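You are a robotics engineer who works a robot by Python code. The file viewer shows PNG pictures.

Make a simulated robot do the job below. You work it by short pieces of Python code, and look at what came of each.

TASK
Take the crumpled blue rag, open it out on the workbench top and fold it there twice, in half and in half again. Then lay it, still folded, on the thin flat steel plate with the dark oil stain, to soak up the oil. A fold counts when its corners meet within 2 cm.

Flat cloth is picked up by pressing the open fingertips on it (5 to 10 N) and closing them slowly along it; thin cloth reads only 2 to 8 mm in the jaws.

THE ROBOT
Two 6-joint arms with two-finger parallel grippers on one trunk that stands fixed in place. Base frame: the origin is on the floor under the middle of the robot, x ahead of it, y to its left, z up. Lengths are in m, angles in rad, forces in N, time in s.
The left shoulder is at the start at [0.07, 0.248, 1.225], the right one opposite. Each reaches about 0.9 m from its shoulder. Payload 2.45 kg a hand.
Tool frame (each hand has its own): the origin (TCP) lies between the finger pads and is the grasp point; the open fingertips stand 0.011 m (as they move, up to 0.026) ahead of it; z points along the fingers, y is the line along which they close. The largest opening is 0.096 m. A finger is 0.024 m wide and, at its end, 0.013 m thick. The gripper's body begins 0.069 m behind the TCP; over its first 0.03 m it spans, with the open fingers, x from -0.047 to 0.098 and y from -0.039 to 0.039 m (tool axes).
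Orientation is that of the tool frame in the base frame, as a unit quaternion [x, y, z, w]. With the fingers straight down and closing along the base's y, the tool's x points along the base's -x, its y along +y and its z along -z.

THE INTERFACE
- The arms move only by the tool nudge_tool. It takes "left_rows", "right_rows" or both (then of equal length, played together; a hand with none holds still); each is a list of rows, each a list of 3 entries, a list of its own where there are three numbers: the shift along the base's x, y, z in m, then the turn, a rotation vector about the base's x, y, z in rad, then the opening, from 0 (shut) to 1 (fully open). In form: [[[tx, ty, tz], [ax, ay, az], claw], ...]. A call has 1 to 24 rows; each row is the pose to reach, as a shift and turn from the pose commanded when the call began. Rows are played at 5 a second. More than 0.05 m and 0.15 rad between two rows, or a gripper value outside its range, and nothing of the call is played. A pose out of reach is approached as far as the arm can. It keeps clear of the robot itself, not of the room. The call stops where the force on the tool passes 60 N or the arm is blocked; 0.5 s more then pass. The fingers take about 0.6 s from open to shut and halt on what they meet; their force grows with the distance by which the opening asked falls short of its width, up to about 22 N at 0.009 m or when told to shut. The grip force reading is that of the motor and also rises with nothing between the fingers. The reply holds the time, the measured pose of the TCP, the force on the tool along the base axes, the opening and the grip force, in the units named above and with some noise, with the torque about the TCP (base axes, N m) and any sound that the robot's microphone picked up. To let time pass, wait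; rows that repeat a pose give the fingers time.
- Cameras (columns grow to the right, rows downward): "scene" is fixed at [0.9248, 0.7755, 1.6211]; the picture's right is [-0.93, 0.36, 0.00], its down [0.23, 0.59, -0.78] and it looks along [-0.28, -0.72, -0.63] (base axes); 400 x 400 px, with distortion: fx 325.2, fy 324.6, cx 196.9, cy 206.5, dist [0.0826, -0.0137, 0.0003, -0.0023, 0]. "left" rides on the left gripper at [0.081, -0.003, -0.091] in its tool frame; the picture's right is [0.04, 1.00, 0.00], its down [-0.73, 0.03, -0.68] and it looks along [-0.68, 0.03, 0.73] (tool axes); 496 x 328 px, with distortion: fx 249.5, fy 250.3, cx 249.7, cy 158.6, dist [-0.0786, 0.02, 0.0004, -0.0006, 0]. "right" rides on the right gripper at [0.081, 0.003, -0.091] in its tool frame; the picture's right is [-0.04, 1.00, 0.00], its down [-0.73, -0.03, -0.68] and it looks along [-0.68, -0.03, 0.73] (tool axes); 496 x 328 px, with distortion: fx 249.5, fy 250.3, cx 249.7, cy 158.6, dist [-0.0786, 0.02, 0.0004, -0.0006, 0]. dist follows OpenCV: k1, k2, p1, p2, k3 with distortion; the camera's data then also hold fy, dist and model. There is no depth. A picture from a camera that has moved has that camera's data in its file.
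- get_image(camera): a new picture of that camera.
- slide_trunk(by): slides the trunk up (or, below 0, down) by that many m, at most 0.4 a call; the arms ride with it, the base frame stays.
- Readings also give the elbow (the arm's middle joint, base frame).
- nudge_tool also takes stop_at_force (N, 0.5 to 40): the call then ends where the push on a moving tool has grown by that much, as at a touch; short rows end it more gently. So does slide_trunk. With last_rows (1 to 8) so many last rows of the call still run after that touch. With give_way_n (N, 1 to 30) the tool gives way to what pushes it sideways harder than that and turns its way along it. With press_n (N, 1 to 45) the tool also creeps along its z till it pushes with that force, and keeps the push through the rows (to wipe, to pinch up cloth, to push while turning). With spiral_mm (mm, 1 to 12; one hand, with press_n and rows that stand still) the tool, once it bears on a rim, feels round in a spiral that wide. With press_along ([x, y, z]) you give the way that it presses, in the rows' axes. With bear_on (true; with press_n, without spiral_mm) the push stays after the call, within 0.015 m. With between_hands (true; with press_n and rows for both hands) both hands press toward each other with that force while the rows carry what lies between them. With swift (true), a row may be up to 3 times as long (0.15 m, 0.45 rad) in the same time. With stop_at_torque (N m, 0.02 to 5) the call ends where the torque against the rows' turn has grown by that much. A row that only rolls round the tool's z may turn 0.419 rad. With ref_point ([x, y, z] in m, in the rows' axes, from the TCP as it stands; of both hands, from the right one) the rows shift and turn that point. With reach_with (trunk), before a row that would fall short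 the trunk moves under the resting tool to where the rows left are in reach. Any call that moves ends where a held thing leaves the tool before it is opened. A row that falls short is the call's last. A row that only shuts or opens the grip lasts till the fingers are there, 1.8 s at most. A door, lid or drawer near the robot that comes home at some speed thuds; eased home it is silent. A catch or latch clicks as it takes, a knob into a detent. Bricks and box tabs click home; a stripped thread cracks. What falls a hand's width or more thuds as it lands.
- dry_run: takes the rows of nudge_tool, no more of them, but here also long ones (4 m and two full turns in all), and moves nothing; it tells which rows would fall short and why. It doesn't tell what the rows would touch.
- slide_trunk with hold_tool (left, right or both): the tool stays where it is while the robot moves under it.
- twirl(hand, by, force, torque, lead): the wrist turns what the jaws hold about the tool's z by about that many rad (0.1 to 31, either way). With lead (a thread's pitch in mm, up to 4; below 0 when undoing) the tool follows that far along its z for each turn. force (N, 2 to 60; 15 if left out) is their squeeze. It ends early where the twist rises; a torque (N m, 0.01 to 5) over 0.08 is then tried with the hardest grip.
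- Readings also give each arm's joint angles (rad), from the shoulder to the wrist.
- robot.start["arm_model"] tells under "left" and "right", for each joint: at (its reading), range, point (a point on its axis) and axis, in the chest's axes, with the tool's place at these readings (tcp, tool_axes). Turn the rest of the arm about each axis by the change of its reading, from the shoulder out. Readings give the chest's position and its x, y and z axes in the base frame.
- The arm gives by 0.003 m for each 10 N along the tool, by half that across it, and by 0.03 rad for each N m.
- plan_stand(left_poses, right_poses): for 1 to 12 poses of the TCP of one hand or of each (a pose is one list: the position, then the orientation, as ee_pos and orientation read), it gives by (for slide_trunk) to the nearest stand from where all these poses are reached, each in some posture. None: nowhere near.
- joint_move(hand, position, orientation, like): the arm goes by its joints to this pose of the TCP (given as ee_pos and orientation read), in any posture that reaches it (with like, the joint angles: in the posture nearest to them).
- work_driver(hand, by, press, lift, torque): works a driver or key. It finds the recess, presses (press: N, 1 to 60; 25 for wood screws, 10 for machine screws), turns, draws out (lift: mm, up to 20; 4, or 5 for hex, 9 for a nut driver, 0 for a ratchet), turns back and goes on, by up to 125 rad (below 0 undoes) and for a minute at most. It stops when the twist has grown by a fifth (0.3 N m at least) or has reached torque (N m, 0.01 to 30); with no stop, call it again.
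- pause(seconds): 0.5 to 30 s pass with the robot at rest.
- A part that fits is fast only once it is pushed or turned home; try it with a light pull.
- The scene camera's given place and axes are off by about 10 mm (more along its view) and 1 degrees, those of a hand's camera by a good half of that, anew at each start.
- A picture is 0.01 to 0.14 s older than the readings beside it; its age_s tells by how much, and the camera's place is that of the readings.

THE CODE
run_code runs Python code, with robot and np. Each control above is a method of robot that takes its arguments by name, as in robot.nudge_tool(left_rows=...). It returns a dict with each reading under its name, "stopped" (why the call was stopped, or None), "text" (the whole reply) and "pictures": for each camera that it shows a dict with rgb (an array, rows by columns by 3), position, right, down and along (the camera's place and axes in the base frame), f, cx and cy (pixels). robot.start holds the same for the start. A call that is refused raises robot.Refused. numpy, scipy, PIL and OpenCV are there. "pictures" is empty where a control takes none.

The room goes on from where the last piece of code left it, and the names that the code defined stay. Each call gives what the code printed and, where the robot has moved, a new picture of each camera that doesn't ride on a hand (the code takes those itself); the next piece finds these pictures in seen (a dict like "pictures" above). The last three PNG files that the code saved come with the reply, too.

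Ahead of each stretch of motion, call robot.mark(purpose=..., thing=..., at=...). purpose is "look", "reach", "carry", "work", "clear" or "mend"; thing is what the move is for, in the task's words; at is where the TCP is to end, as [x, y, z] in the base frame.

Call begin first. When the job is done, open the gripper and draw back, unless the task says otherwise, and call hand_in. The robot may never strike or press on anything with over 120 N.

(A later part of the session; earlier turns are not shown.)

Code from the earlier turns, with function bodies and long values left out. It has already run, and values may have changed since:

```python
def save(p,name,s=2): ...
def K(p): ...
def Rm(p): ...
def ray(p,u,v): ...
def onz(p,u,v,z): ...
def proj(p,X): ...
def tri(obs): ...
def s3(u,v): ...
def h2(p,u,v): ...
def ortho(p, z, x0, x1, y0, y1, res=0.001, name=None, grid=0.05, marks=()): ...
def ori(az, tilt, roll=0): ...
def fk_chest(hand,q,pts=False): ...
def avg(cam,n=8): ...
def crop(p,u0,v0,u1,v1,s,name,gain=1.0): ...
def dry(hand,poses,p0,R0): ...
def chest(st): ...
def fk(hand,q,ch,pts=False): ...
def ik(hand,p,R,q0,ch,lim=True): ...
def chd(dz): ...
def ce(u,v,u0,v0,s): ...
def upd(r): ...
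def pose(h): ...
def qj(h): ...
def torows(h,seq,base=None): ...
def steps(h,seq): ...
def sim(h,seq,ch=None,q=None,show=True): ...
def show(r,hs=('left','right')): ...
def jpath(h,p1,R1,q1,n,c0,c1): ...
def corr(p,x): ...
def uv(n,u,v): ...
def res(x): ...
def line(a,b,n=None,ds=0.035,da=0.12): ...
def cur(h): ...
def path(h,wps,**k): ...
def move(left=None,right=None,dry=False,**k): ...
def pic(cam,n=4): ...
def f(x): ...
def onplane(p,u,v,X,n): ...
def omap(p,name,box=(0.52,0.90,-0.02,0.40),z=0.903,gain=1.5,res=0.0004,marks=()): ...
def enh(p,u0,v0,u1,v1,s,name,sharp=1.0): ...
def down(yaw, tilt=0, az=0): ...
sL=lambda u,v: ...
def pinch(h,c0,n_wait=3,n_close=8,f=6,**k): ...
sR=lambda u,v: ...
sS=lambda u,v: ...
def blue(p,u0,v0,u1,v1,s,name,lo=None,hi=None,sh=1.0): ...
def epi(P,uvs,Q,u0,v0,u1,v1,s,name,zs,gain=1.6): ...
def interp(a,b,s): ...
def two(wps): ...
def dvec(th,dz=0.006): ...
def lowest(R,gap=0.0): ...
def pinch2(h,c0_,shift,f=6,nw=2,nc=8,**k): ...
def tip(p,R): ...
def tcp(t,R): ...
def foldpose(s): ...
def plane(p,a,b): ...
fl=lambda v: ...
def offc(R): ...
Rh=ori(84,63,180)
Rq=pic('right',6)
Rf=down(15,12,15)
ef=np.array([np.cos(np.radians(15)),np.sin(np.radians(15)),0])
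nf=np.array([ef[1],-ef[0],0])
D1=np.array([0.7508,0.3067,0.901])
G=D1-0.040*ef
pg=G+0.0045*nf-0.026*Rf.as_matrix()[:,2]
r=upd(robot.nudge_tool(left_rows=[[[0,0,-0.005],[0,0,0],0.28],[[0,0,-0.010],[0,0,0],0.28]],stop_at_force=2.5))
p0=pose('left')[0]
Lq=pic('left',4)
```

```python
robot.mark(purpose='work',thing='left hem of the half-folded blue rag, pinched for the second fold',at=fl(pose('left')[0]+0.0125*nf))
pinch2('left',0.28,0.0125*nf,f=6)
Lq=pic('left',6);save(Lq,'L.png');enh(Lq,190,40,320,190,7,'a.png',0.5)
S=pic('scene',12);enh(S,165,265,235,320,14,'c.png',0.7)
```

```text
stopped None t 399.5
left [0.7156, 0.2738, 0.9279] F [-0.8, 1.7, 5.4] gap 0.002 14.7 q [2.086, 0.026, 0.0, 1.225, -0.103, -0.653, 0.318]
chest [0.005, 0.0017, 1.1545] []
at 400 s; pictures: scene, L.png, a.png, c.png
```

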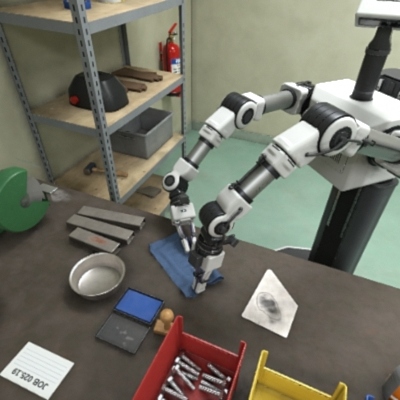

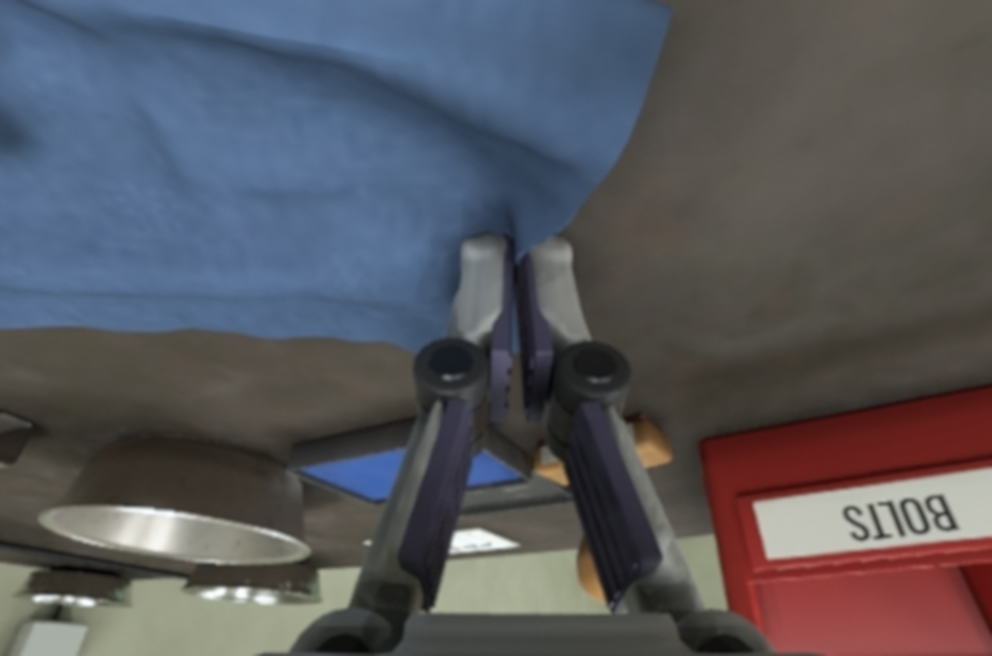

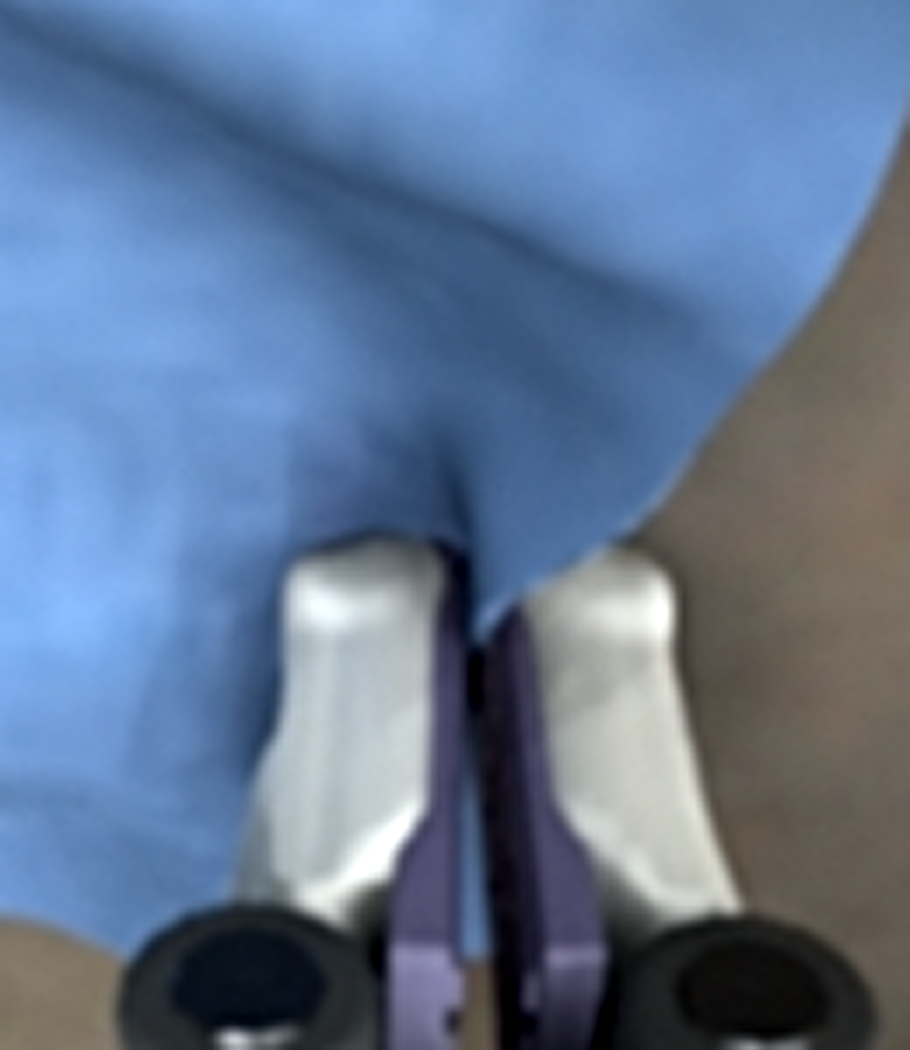

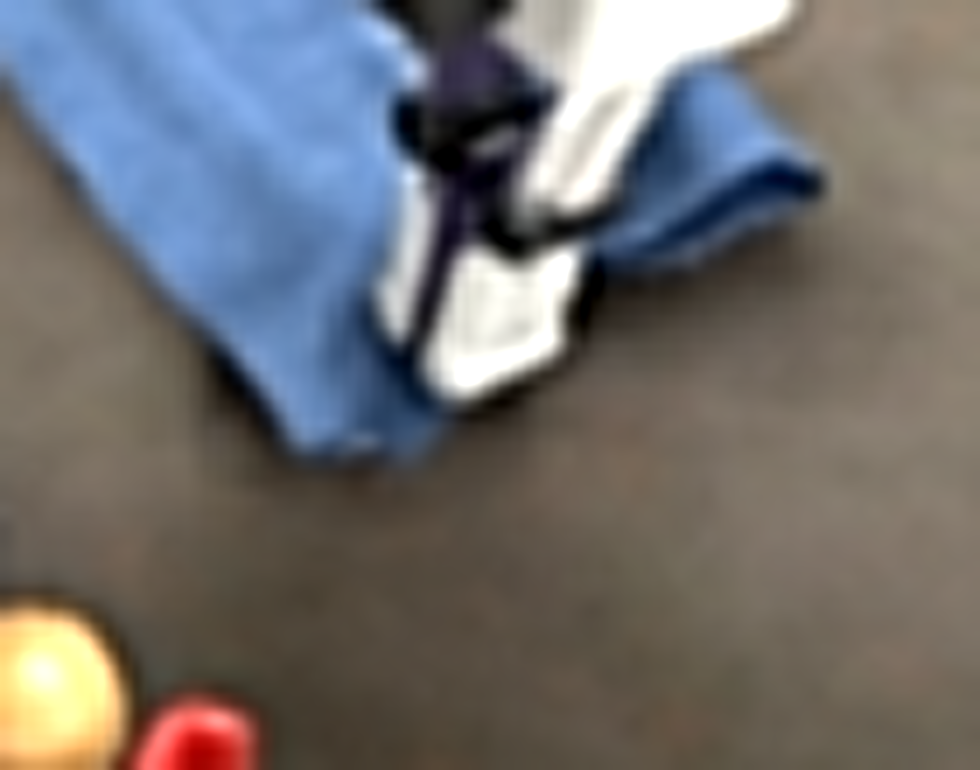

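```python
P0=pose('left')[0].copy();P0[2]=0.929;Z=np.array([0,0,1.0])
def arc(th,r=0.092,s0=0.099): 
    t=np.radians(th);return P0+nf*(s0-r*np.cos(t))+Z*r*np.sin(t)
seq=[(P0+0.002*nf+Z*0.007,Rf,0)]+[(arc(t,r),Rf,0) for t,r in [(11,0.096),(20,0.094),(30,0.093),(41,0.092),(52,0.091),(61,0.090),(67,0.090)]]
if move(left=seq,dry=True):
    robot.mark(purpose='work',thing='second fold of the blue rag',at=fl(P0+0.196*nf+Z*0.008))
    move(left=seq)
    Lq=pic('left',6);save(Lq,'L.png');Rq=pic('right',6);save(Rq,'R.png')
    S=pic('scene',12);enh(S,140,225,240,315,10,'c.png',0.7)
```

```text
8 [(np.float64(0.0178), 0.0053)] every row is in reach
stopped None t 401.6
left [0.7294, 0.2097, 1.0098] F [0.9, 0.4, -0.4] gap 0.002 14.5 q [2.171, -0.091, 0.0, 1.112, -0.023, -0.855, 0.351]
chest [0.0056, 0.0008, 1.1557] []
at 402 s; pictures: scene, L.png, R.png, c.png
```

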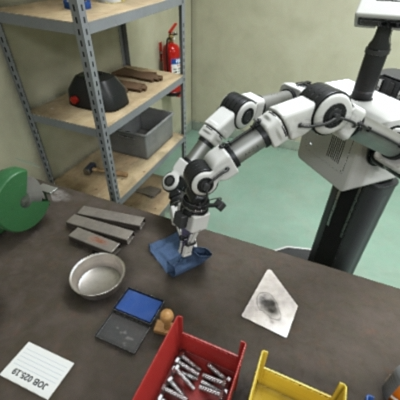

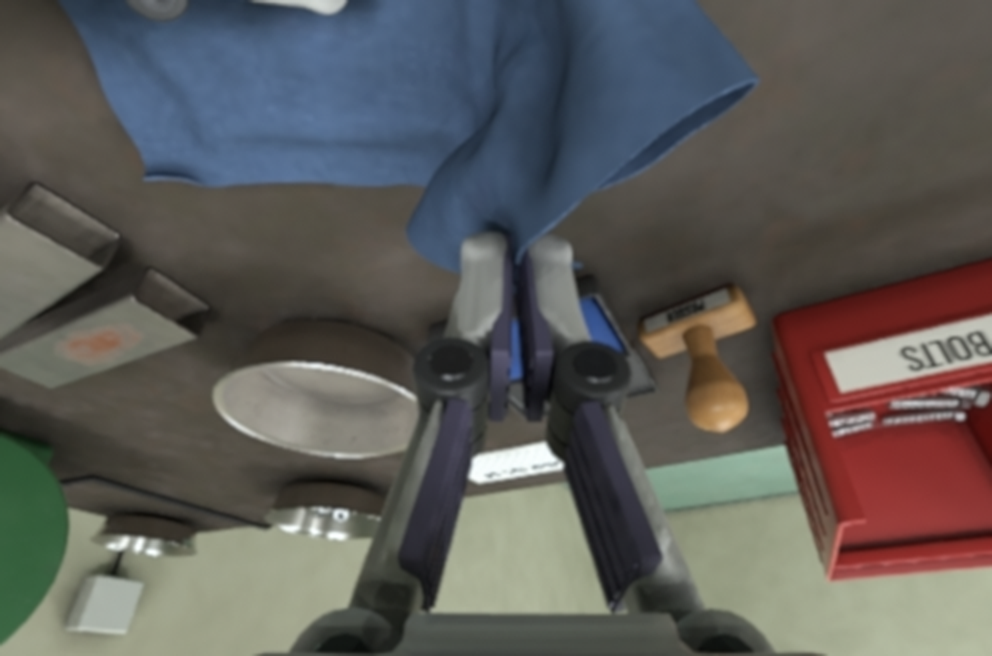

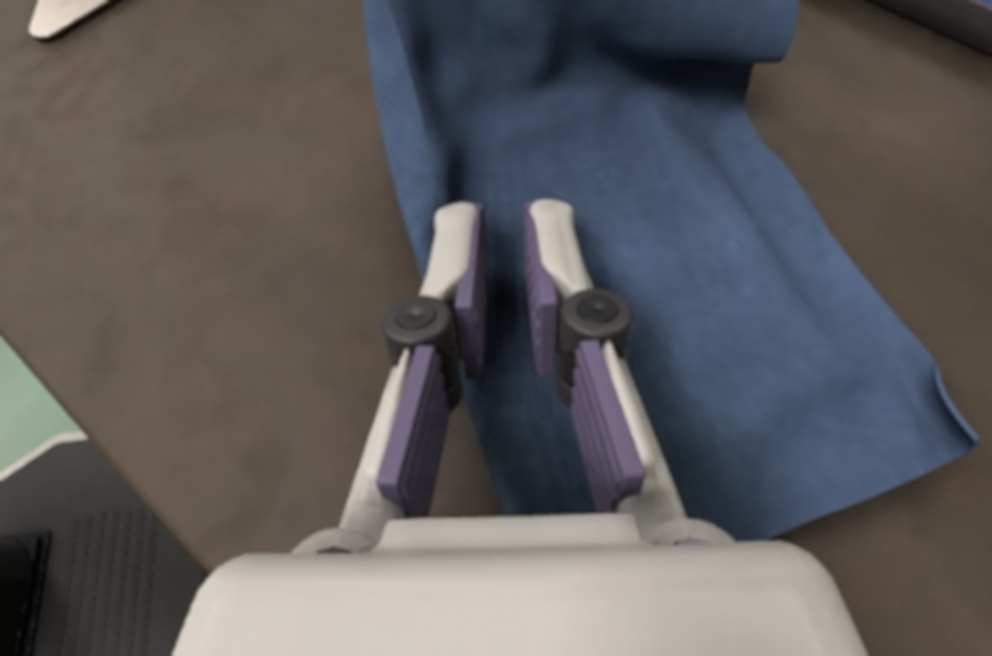

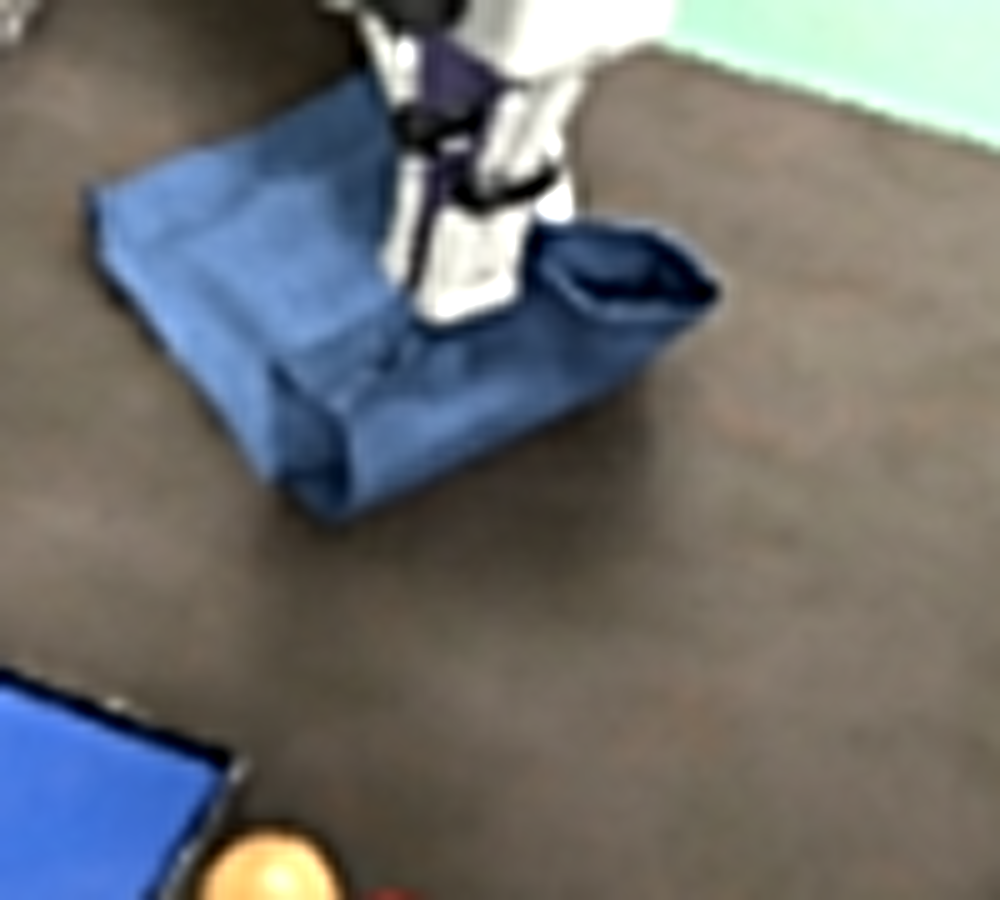

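```python
print('tube end',tri([(Lq,378.5,40),(S,*ce(720,290,140,225,10))]))
print('tip',tip(*pose('left')))
print('bulge',tri([(Lq,204,117),(S,*ce(272,365,140,225,10))]))
print('bulge R',tri([(Lq,204,117),(Rq,398,12)]))
print('ctip',tri([(Lq,291,132.5),(S,*ce(345,410,140,225,10))]))
print('base far',tri([(Lq,212,92),(Rq,373,52)]))
print('B',tri([(Lq,72,90),(Rq,490,220)]))
enh(Lq,190,70,320,160,8,'a.png',0.6)
enh(Rq,170,0,410,110,4,'b.png',0.6)
enh(S,160,245,220,285,17,'c.png',0.8)
```

```text
tube end (array([0.6681, 0.2418, 0.9862]), [0.0003, 0.0003])
tip [0.7346 0.2111 0.9844]
bulge (array([0.7765, 0.1852, 0.9409]), [0.0008, 0.0008])
bulge R (array([0.7747, 0.1858, 0.9418]), [0.0, 0.0])
ctip (array([0.7614, 0.238 , 0.9645]), [0.0124, 0.0124])
base far (array([0.7759, 0.1887, 0.9096]), [0.0005, 0.0005])
B (array([0.7991, 0.0758, 0.9166]), [0.0011, 0.0011])
at 402 s; pictures: a.png, b.png, c.png
```

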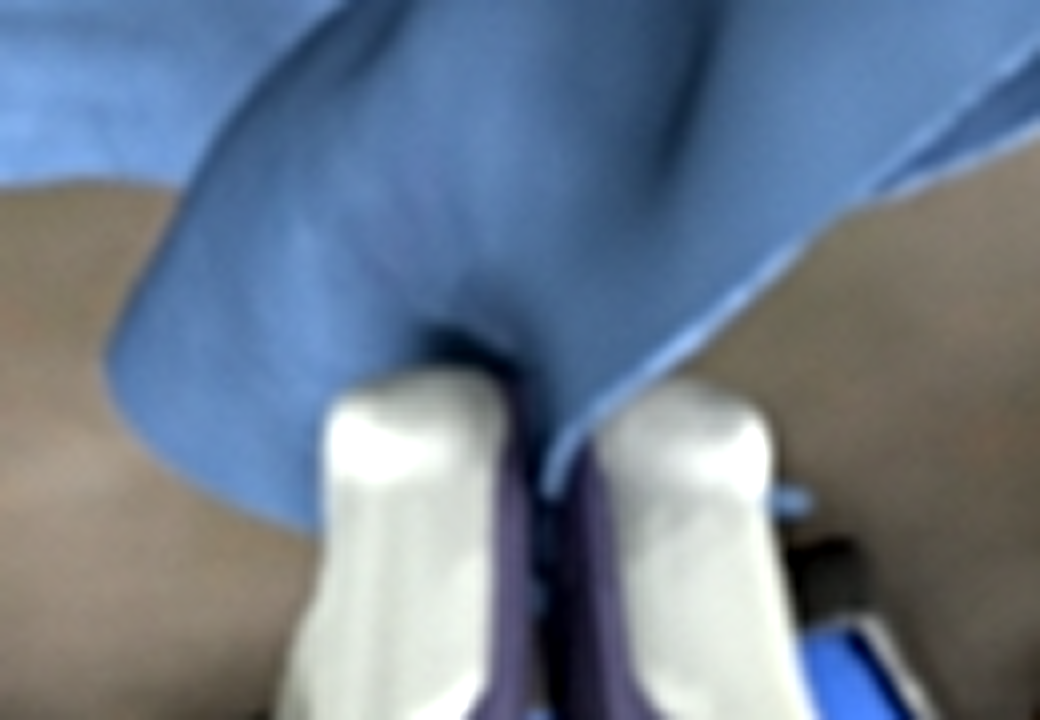

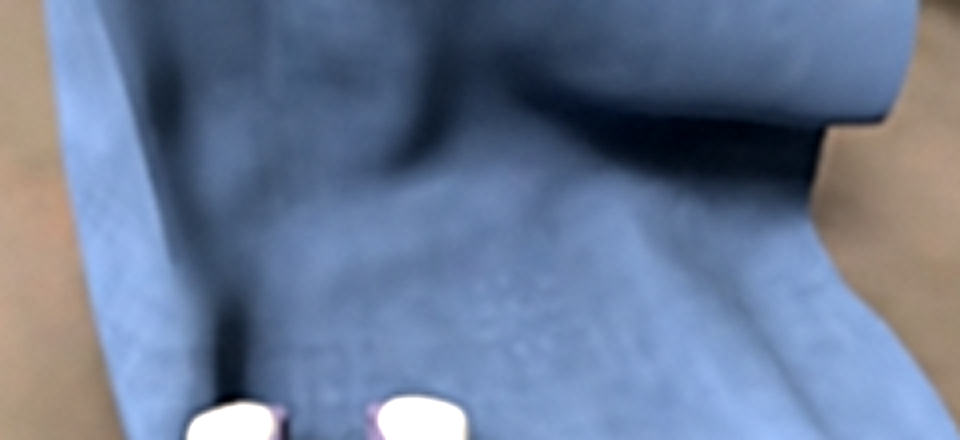

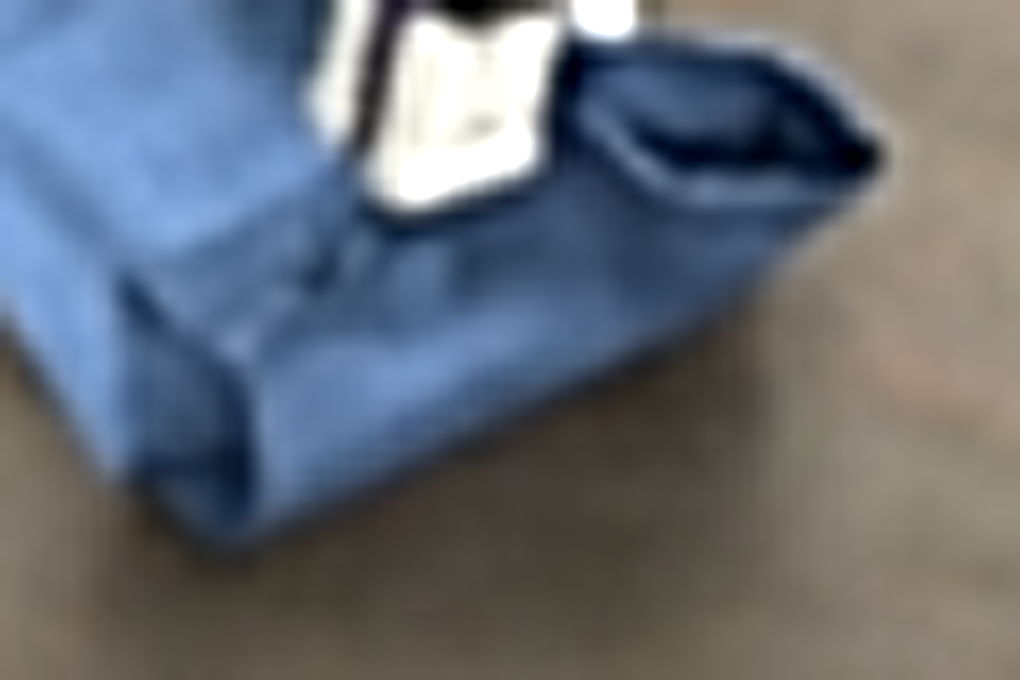

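```python
def sh(s,h,l=0.0): return P0+nf*s+Z*h+ef*l
seq=[(sh(*a),Rf,0) for a in [(0.072,0.094),(0.085,0.102),(0.099,0.106),(0.110,0.105)]]
if move(left=seq,dry=True):
    move(left=seq)
    Lq=pic('left',6);save(Lq,'L.png');Rq=pic('right',6);save(Rq,'R.png')
    S=pic('scene',12);enh(S,140,215,220,295,12,'c.png',0.7)
```

```text
4 [(np.float64(0.0153), 0.0039)] every row is in reach
stopped None t 402.8
left [0.7465, 0.1672, 1.0325] F [0.5, 0.2, 0.6] gap 0.002 14.8 q [2.129, -0.157, 0.0, 0.93, 0.0, -1.005, 0.408]
chest [0.0057, 0.0006, 1.1557] []
at 403 s; pictures: scene, L.png, R.png, c.png
```

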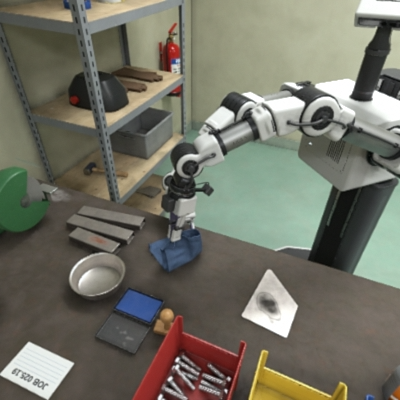

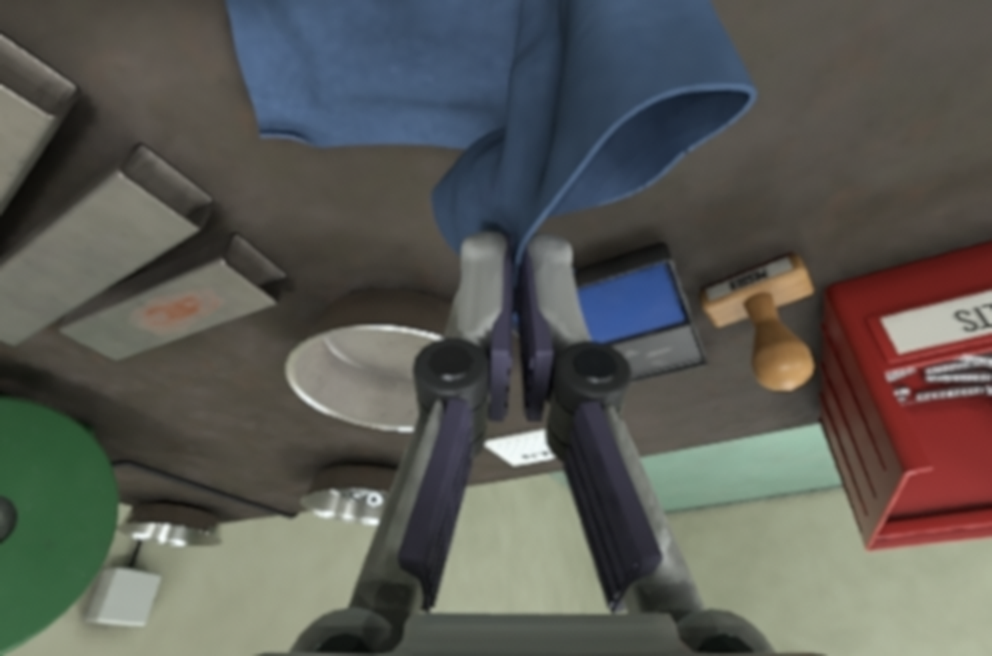

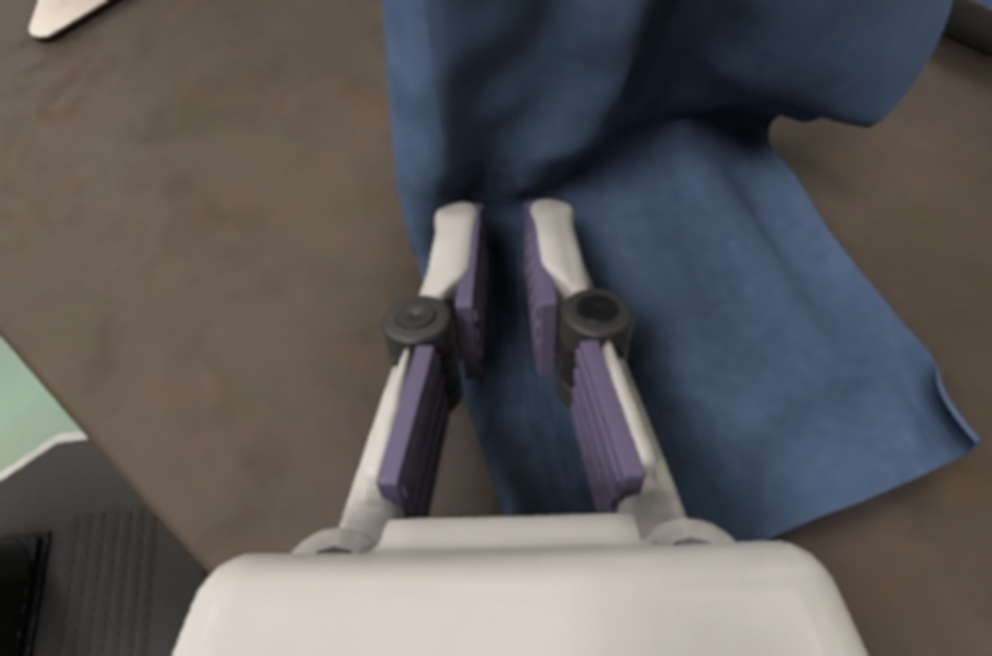

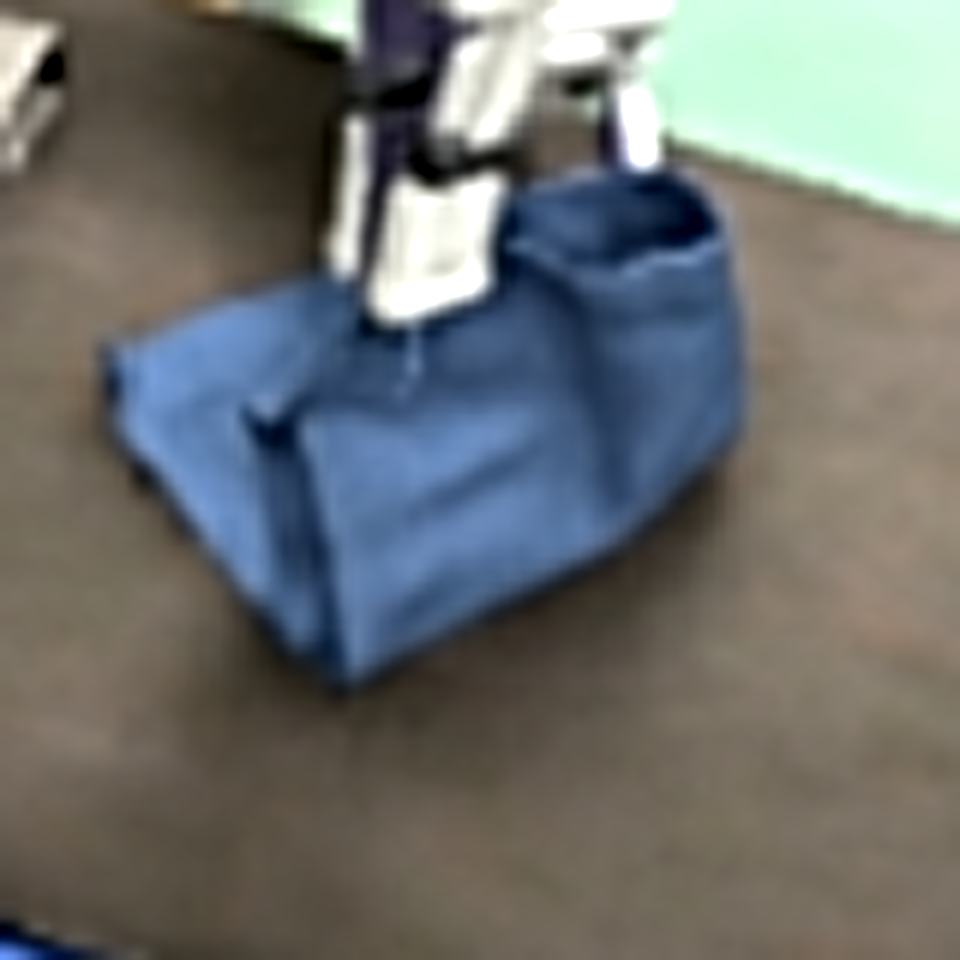

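```python
pr,Rr_=pose('right');Rv=ori(70,63,180)
sr=path('right',[(pr+[0,-0.008,0.008],Rh,0.12,1),(pr+[0.012,-0.07,0.025],Rh,0.12,2),(np.array([0.735,0.0,0.967]),ori(77,63,180),0.12,2),(np.array([0.768,-0.028,0.975]),Rv,0.12,2)])
sl=[(sh(*a),Rf,0) for a in [(0.110,0.105),(0.112,0.105),(0.120,0.103),(0.132,0.098),(0.145,0.091),(0.157,0.082),(0.166,0.072)]]
if move(left=sl,right=sr,dry=True):
    move(left=sl,right=sr)
    Lq=pic('left',6);save(Lq,'L.png');Rq=pic('right',6);save(Rq,'R.png')
    S=pic('scene',12);enh(S,135,210,215,290,12,'c.png',0.7)
```

```text
7 [(np.float64(0.015), 0.0099), (np.float64(0.0334), 0.0611)] every row is in reach
stopped None t 405.7
left [0.7583, 0.1144, 1.0017] F [-0.1, -0.5, -0.4] gap 0.002 14.2 q [2.026, -0.236, 0.0, 0.806, 0.007, -1.011, 0.478]
right [0.7682, -0.0264, 0.9726] F [-0.9, -0.1, 0.0] gap 0.0107 0.0 q [1.873, -0.086, 0.0, 0.965, 1.44, -0.979, 1.051]
chest [0.0045, -0.0004, 1.1561] []
at 406 s; pictures: scene, L.png, R.png, c.png
```

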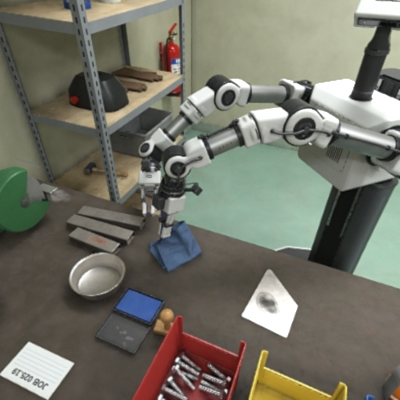

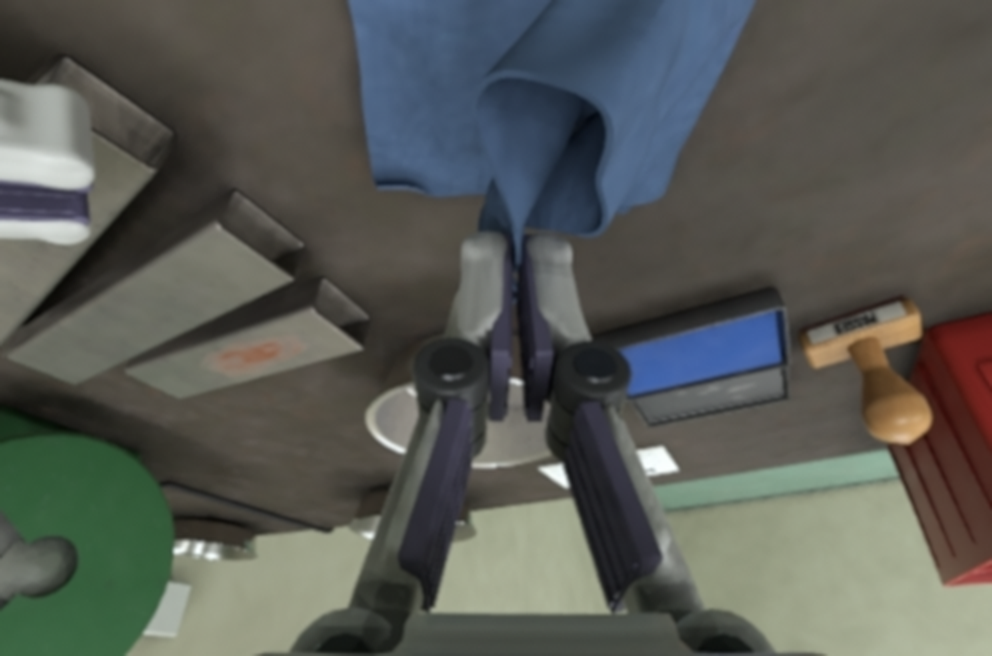

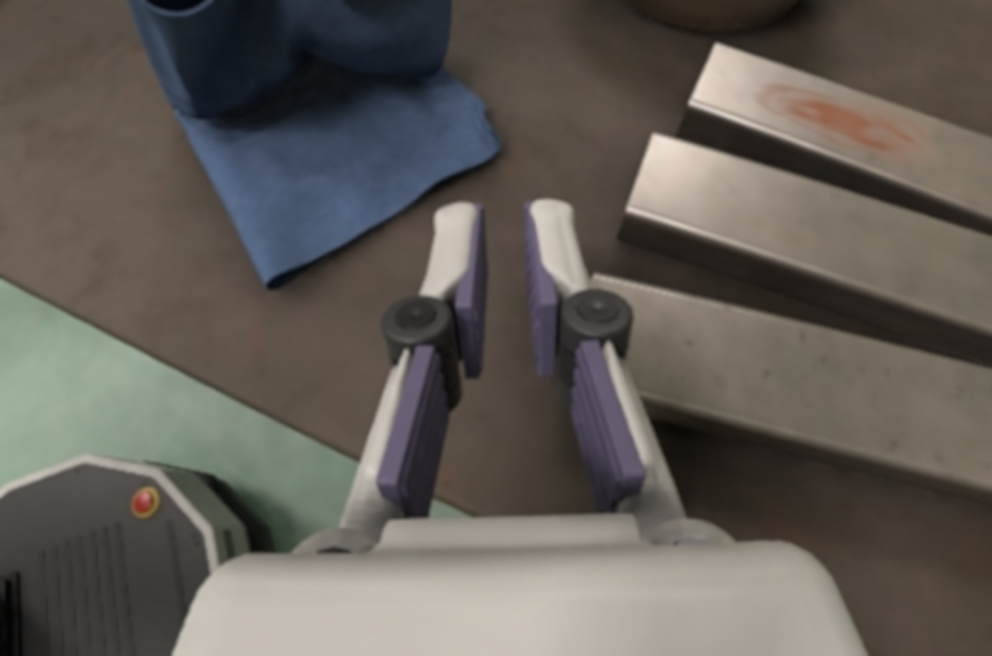

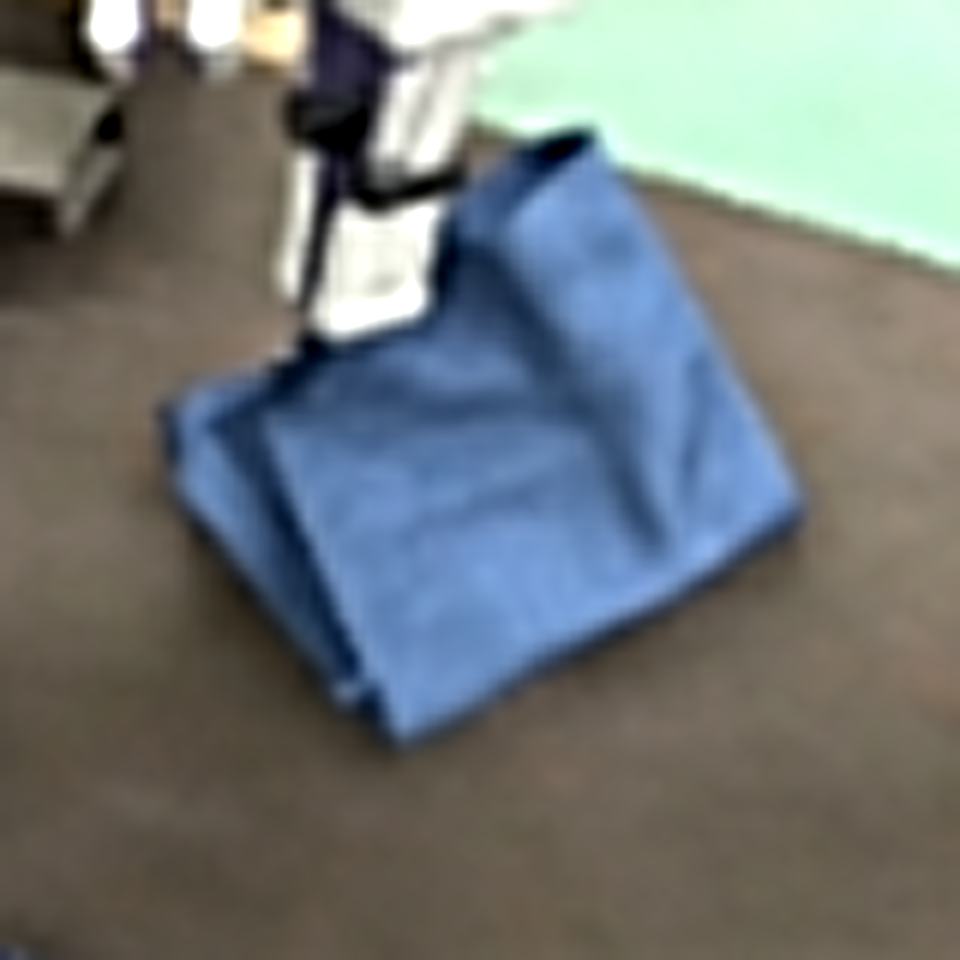

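```python
S=pic('scene',24);enh(S,143,228,183,268,24,'c.png',0.8)
enh(Rq,180,0,270,100,10,'b.png',0.5)
enh(Lq,170,60,310,140,7,'a.png',0.5)
print('near right',onz(Rq,135,144,0.903),'B',tri([(Lq,187,92),(Rq,251,72)]),'hem',onz(Rq,200,106,0.904))
print('base far',tri([(Lq,332,97),(S,*ce(400,745,135,210,12))]))
print('tip',tip(*pose('left')))
print('bulge',tri([(Rq,224,15),(S,*ce(210,425,135,210,12))]))
for k in [(265,410),(300,385)]: print([onz(S,*ce(*k,135,210,12),z) for z in(0.95,0.97)])
```

```text
near right [0.6907 0.0401 0.903 ] B (array([0.8057, 0.0712, 0.9063]), [0.0031, 0.0031]) hem [0.751  0.0533 0.904 ]
base far (array([0.7782, 0.1913, 0.905 ]), [0.0008, 0.0008])
tip [0.7637 0.1157 0.9763]
bulge (array([0.7962, 0.1071, 0.9379]), [0.0012, 0.0012])
[array([0.7861, 0.1186, 0.95  ]), array([0.7903, 0.1379, 0.97  ])]
[array([0.7759, 0.1135, 0.95  ]), array([0.7804, 0.1331, 0.97  ])]
at 406 s; pictures: c.png, b.png, a.png
```

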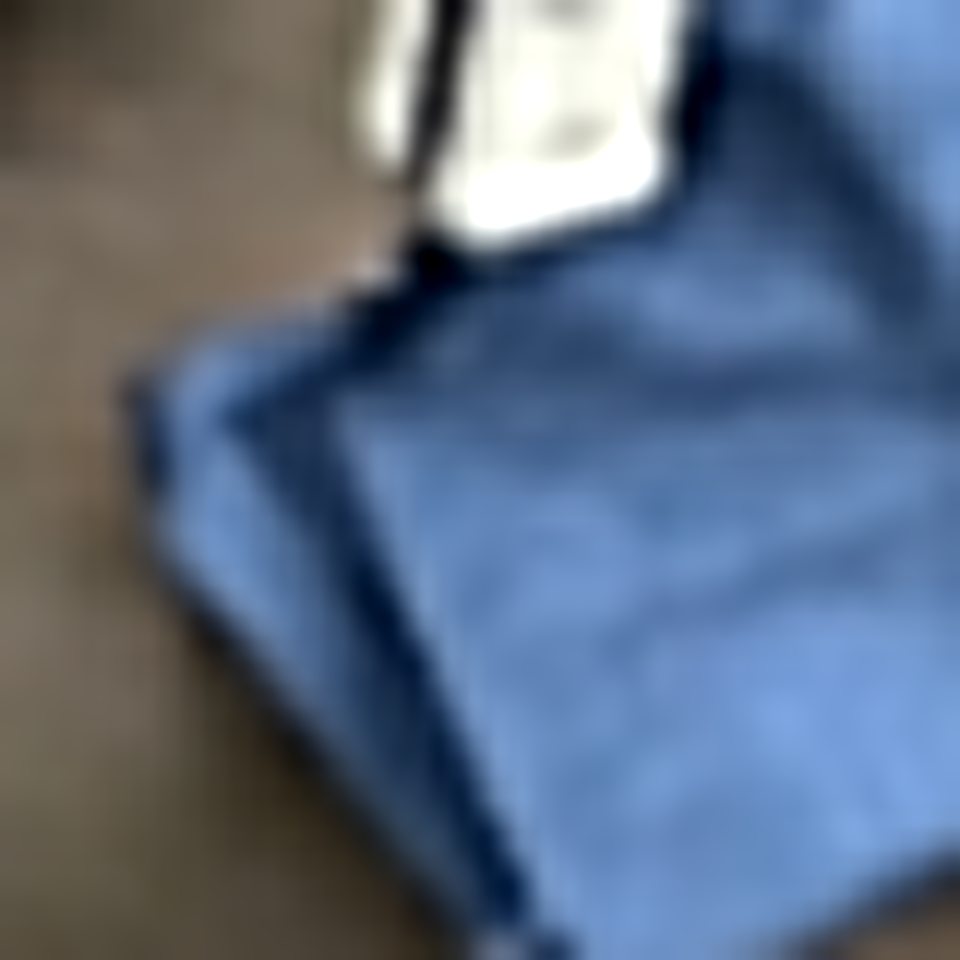

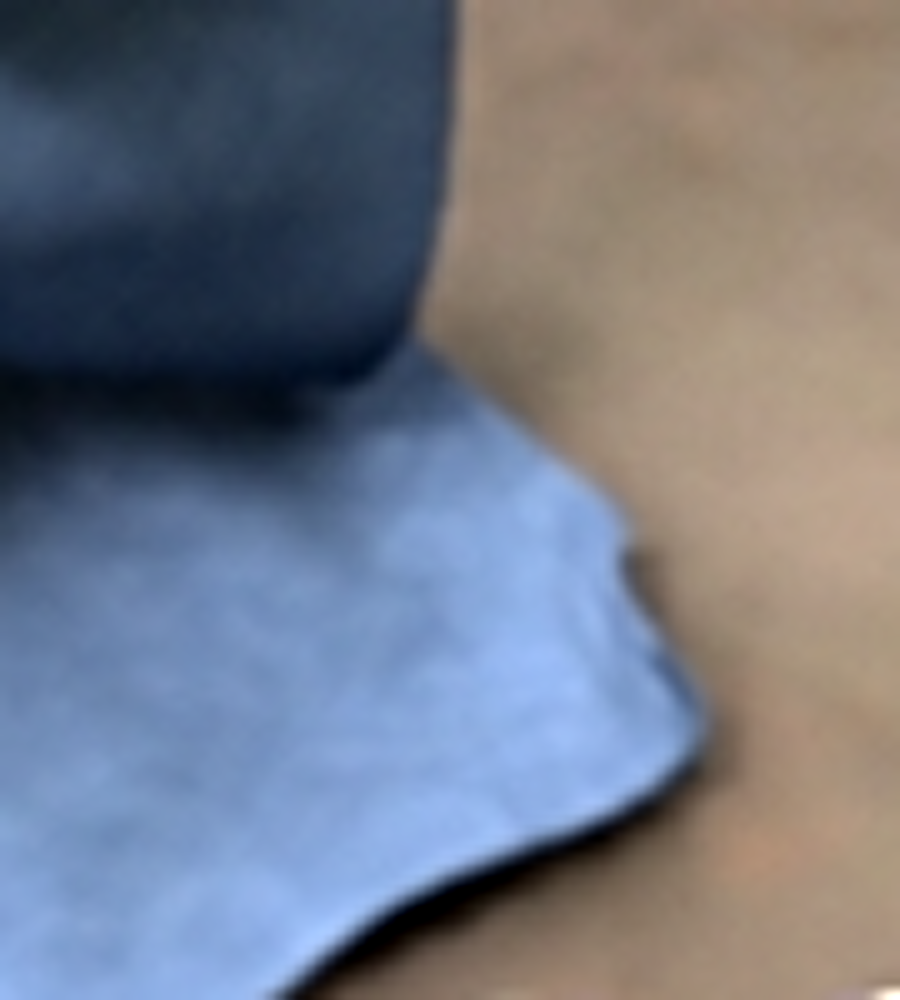

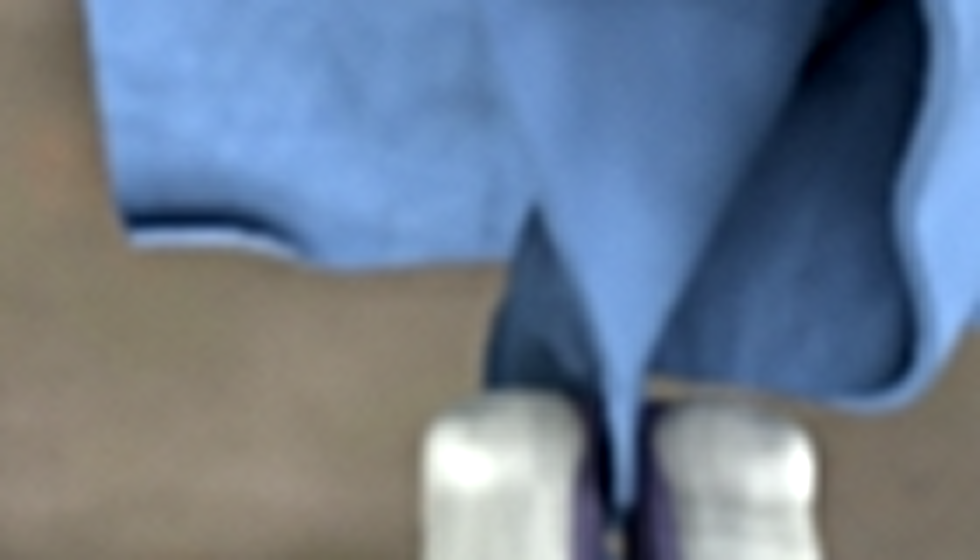

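```python
seq=[(sh(*a),Rf,0) for a in [(0.177,0.062),(0.187,0.050),(0.195,0.038),(0.199,0.028)]]
if move(left=seq,dry=True):
    move(left=seq)
    Lq=pic('left',6);save(Lq,'L.png');Rq=pic('right',8);enh(Rq,100,0,300,160,5,'b.png',0.4)
    S=pic('scene',16);enh(S,135,215,215,285,12,'c.png',0.7)
```

```text
4 [(np.float64(0.0161), 0.0083)] every row is in reach
stopped None t 407.3
left [0.7673, 0.0817, 0.9575] F [-0.2, 0.1, -0.4] gap 0.002 14.9 q [1.869, -0.276, 0.0, 0.606, -0.033, -1.07, 0.552]
chest [0.0044, -0.0006, 1.1561] []
at 407 s; pictures: scene, L.png, b.png, c.png
```

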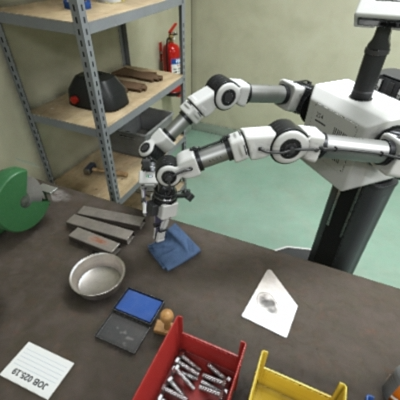

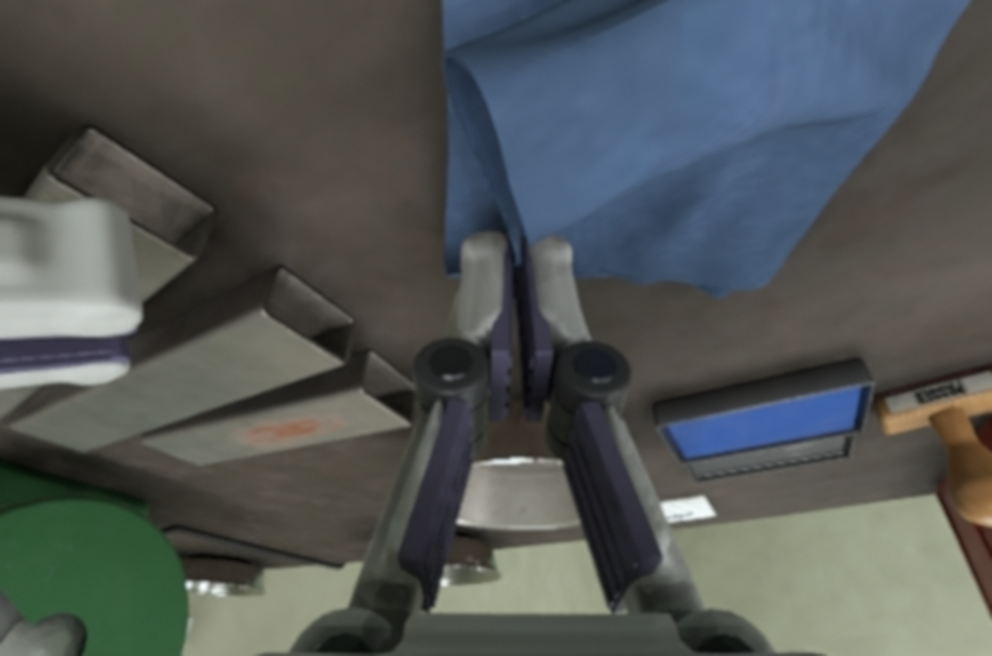

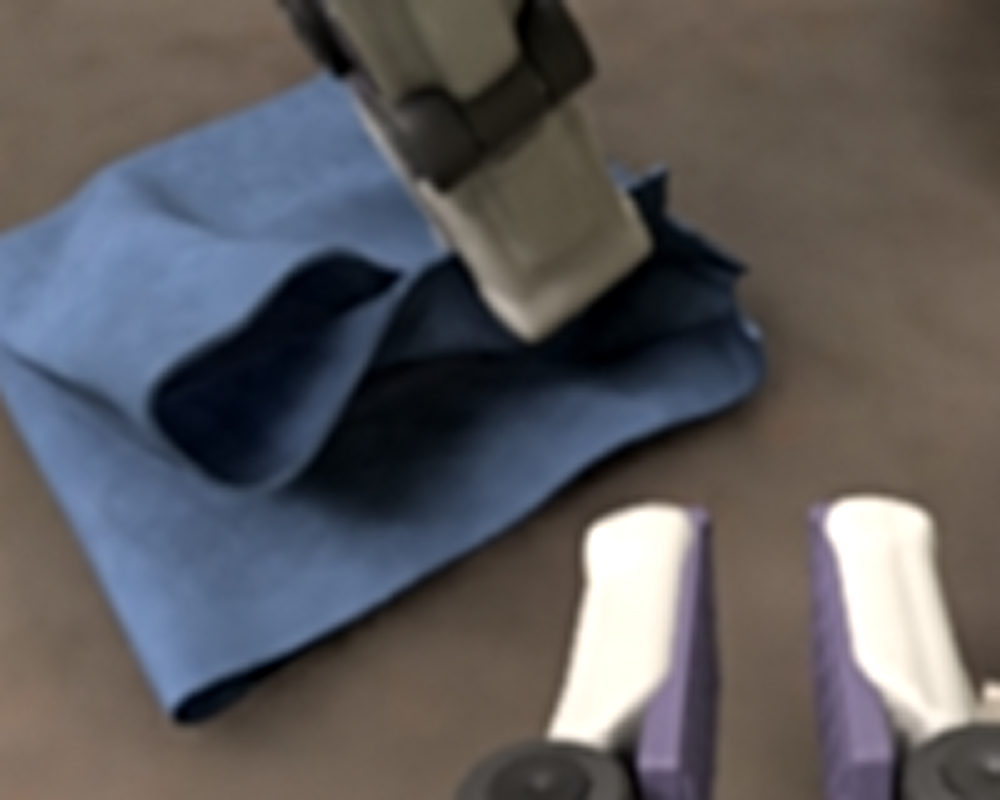

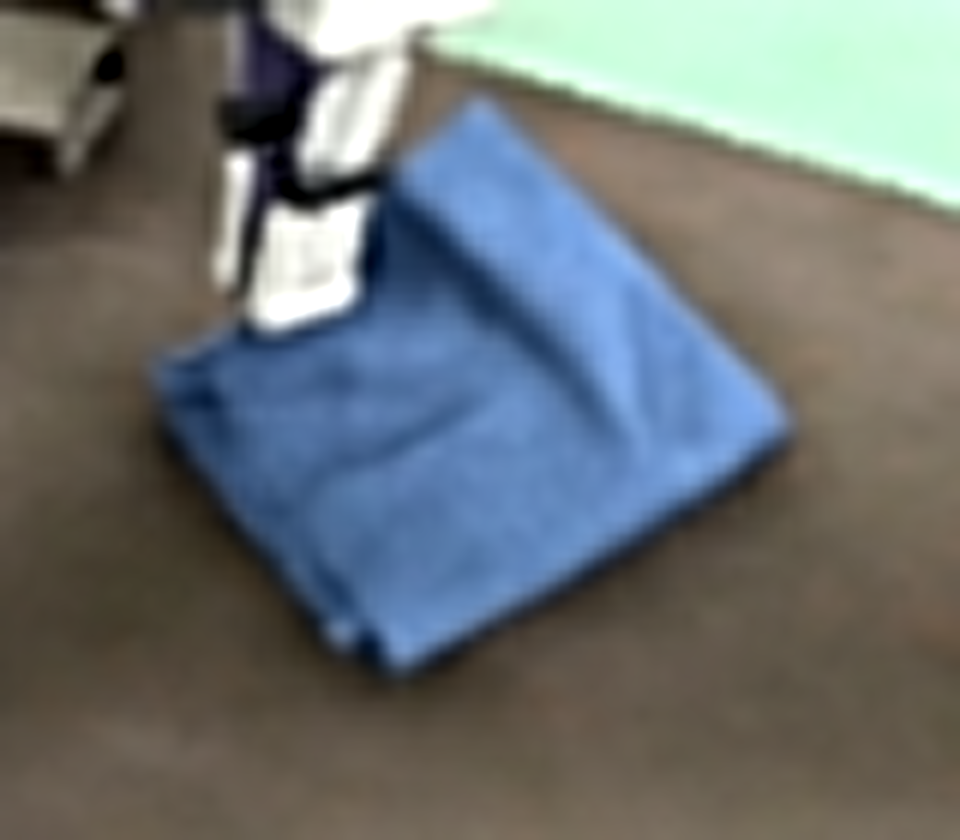

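```python
enh(Rq,205,15,265,90,14,'b.png',0.5)
S=pic('scene',24);enh(S,141,232,171,262,32,'c.png',0.8)
def epiS(p,u,v,zs,u0,v0,s):
    for z in zs:
        X=onz(p,u,v,z);print(z,X,np.round((proj(S,X)[0]-[u0,v0]+.5)*s))
print('D');epiS(Rq,*ce(665,168,100,0,5),(0.92,0.93,0.94,0.95),141,232,32)
print('c');epiS(Rq,*ce(749,268,100,0,5),(0.91,0.92,0.93,0.94),141,232,32)
print('B');epiS(Rq,*ce(765,355,100,0,5),(0.905,0.912),141,232,32)
print('tube',tri([(Rq,*ce(150,410,100,0,5)),(S,*ce(482,100,135,215,12))]),tri([(Rq,*ce(250,488,100,0,5)),(Lq,223,27)]))
print('near right',onz(Rq,*ce(178,722,100,0,5),0.903), 'B L',[onz(Lq,223,137,z) for z in (0.905,0.912)])
print(tip(*pose('left')))
```

```text
D
0.92 [0.7993 0.1056 0.92  ] [360. 563.]
0.93 [0.7966 0.0948 0.93  ] [349. 401.]
0.94 [0.7938 0.0841 0.94  ] [339. 240.]
0.95 [0.791  0.0733 0.95  ] [328.  79.]
c
0.91 [0.808  0.0869 0.91  ] [225. 526.]
0.92 [0.8049 0.0778 0.92  ] [223. 378.]
0.93 [0.8018 0.0688 0.93  ] [221. 230.]
0.94 [0.7987 0.0597 0.94  ] [219.  83.]
B
0.905 [0.8049 0.0713 0.905 ] [218. 443.]
0.912 [0.8029 0.0657 0.912 ] [217. 347.]
tube (array([0.7112, 0.0566, 0.9539]), [0.0011, 0.0011]) (array([0.7188, 0.0566, 0.9341]), [0.0015, 0.0015])
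near right [0.6894 0.0409 0.903 ] B L [array([0.8149, 0.076 , 0.905 ]), array([0.8068, 0.0747, 0.912 ])]
[0.7725 0.0832 0.9321]
at 407 s; pictures: b.png, c.png
```

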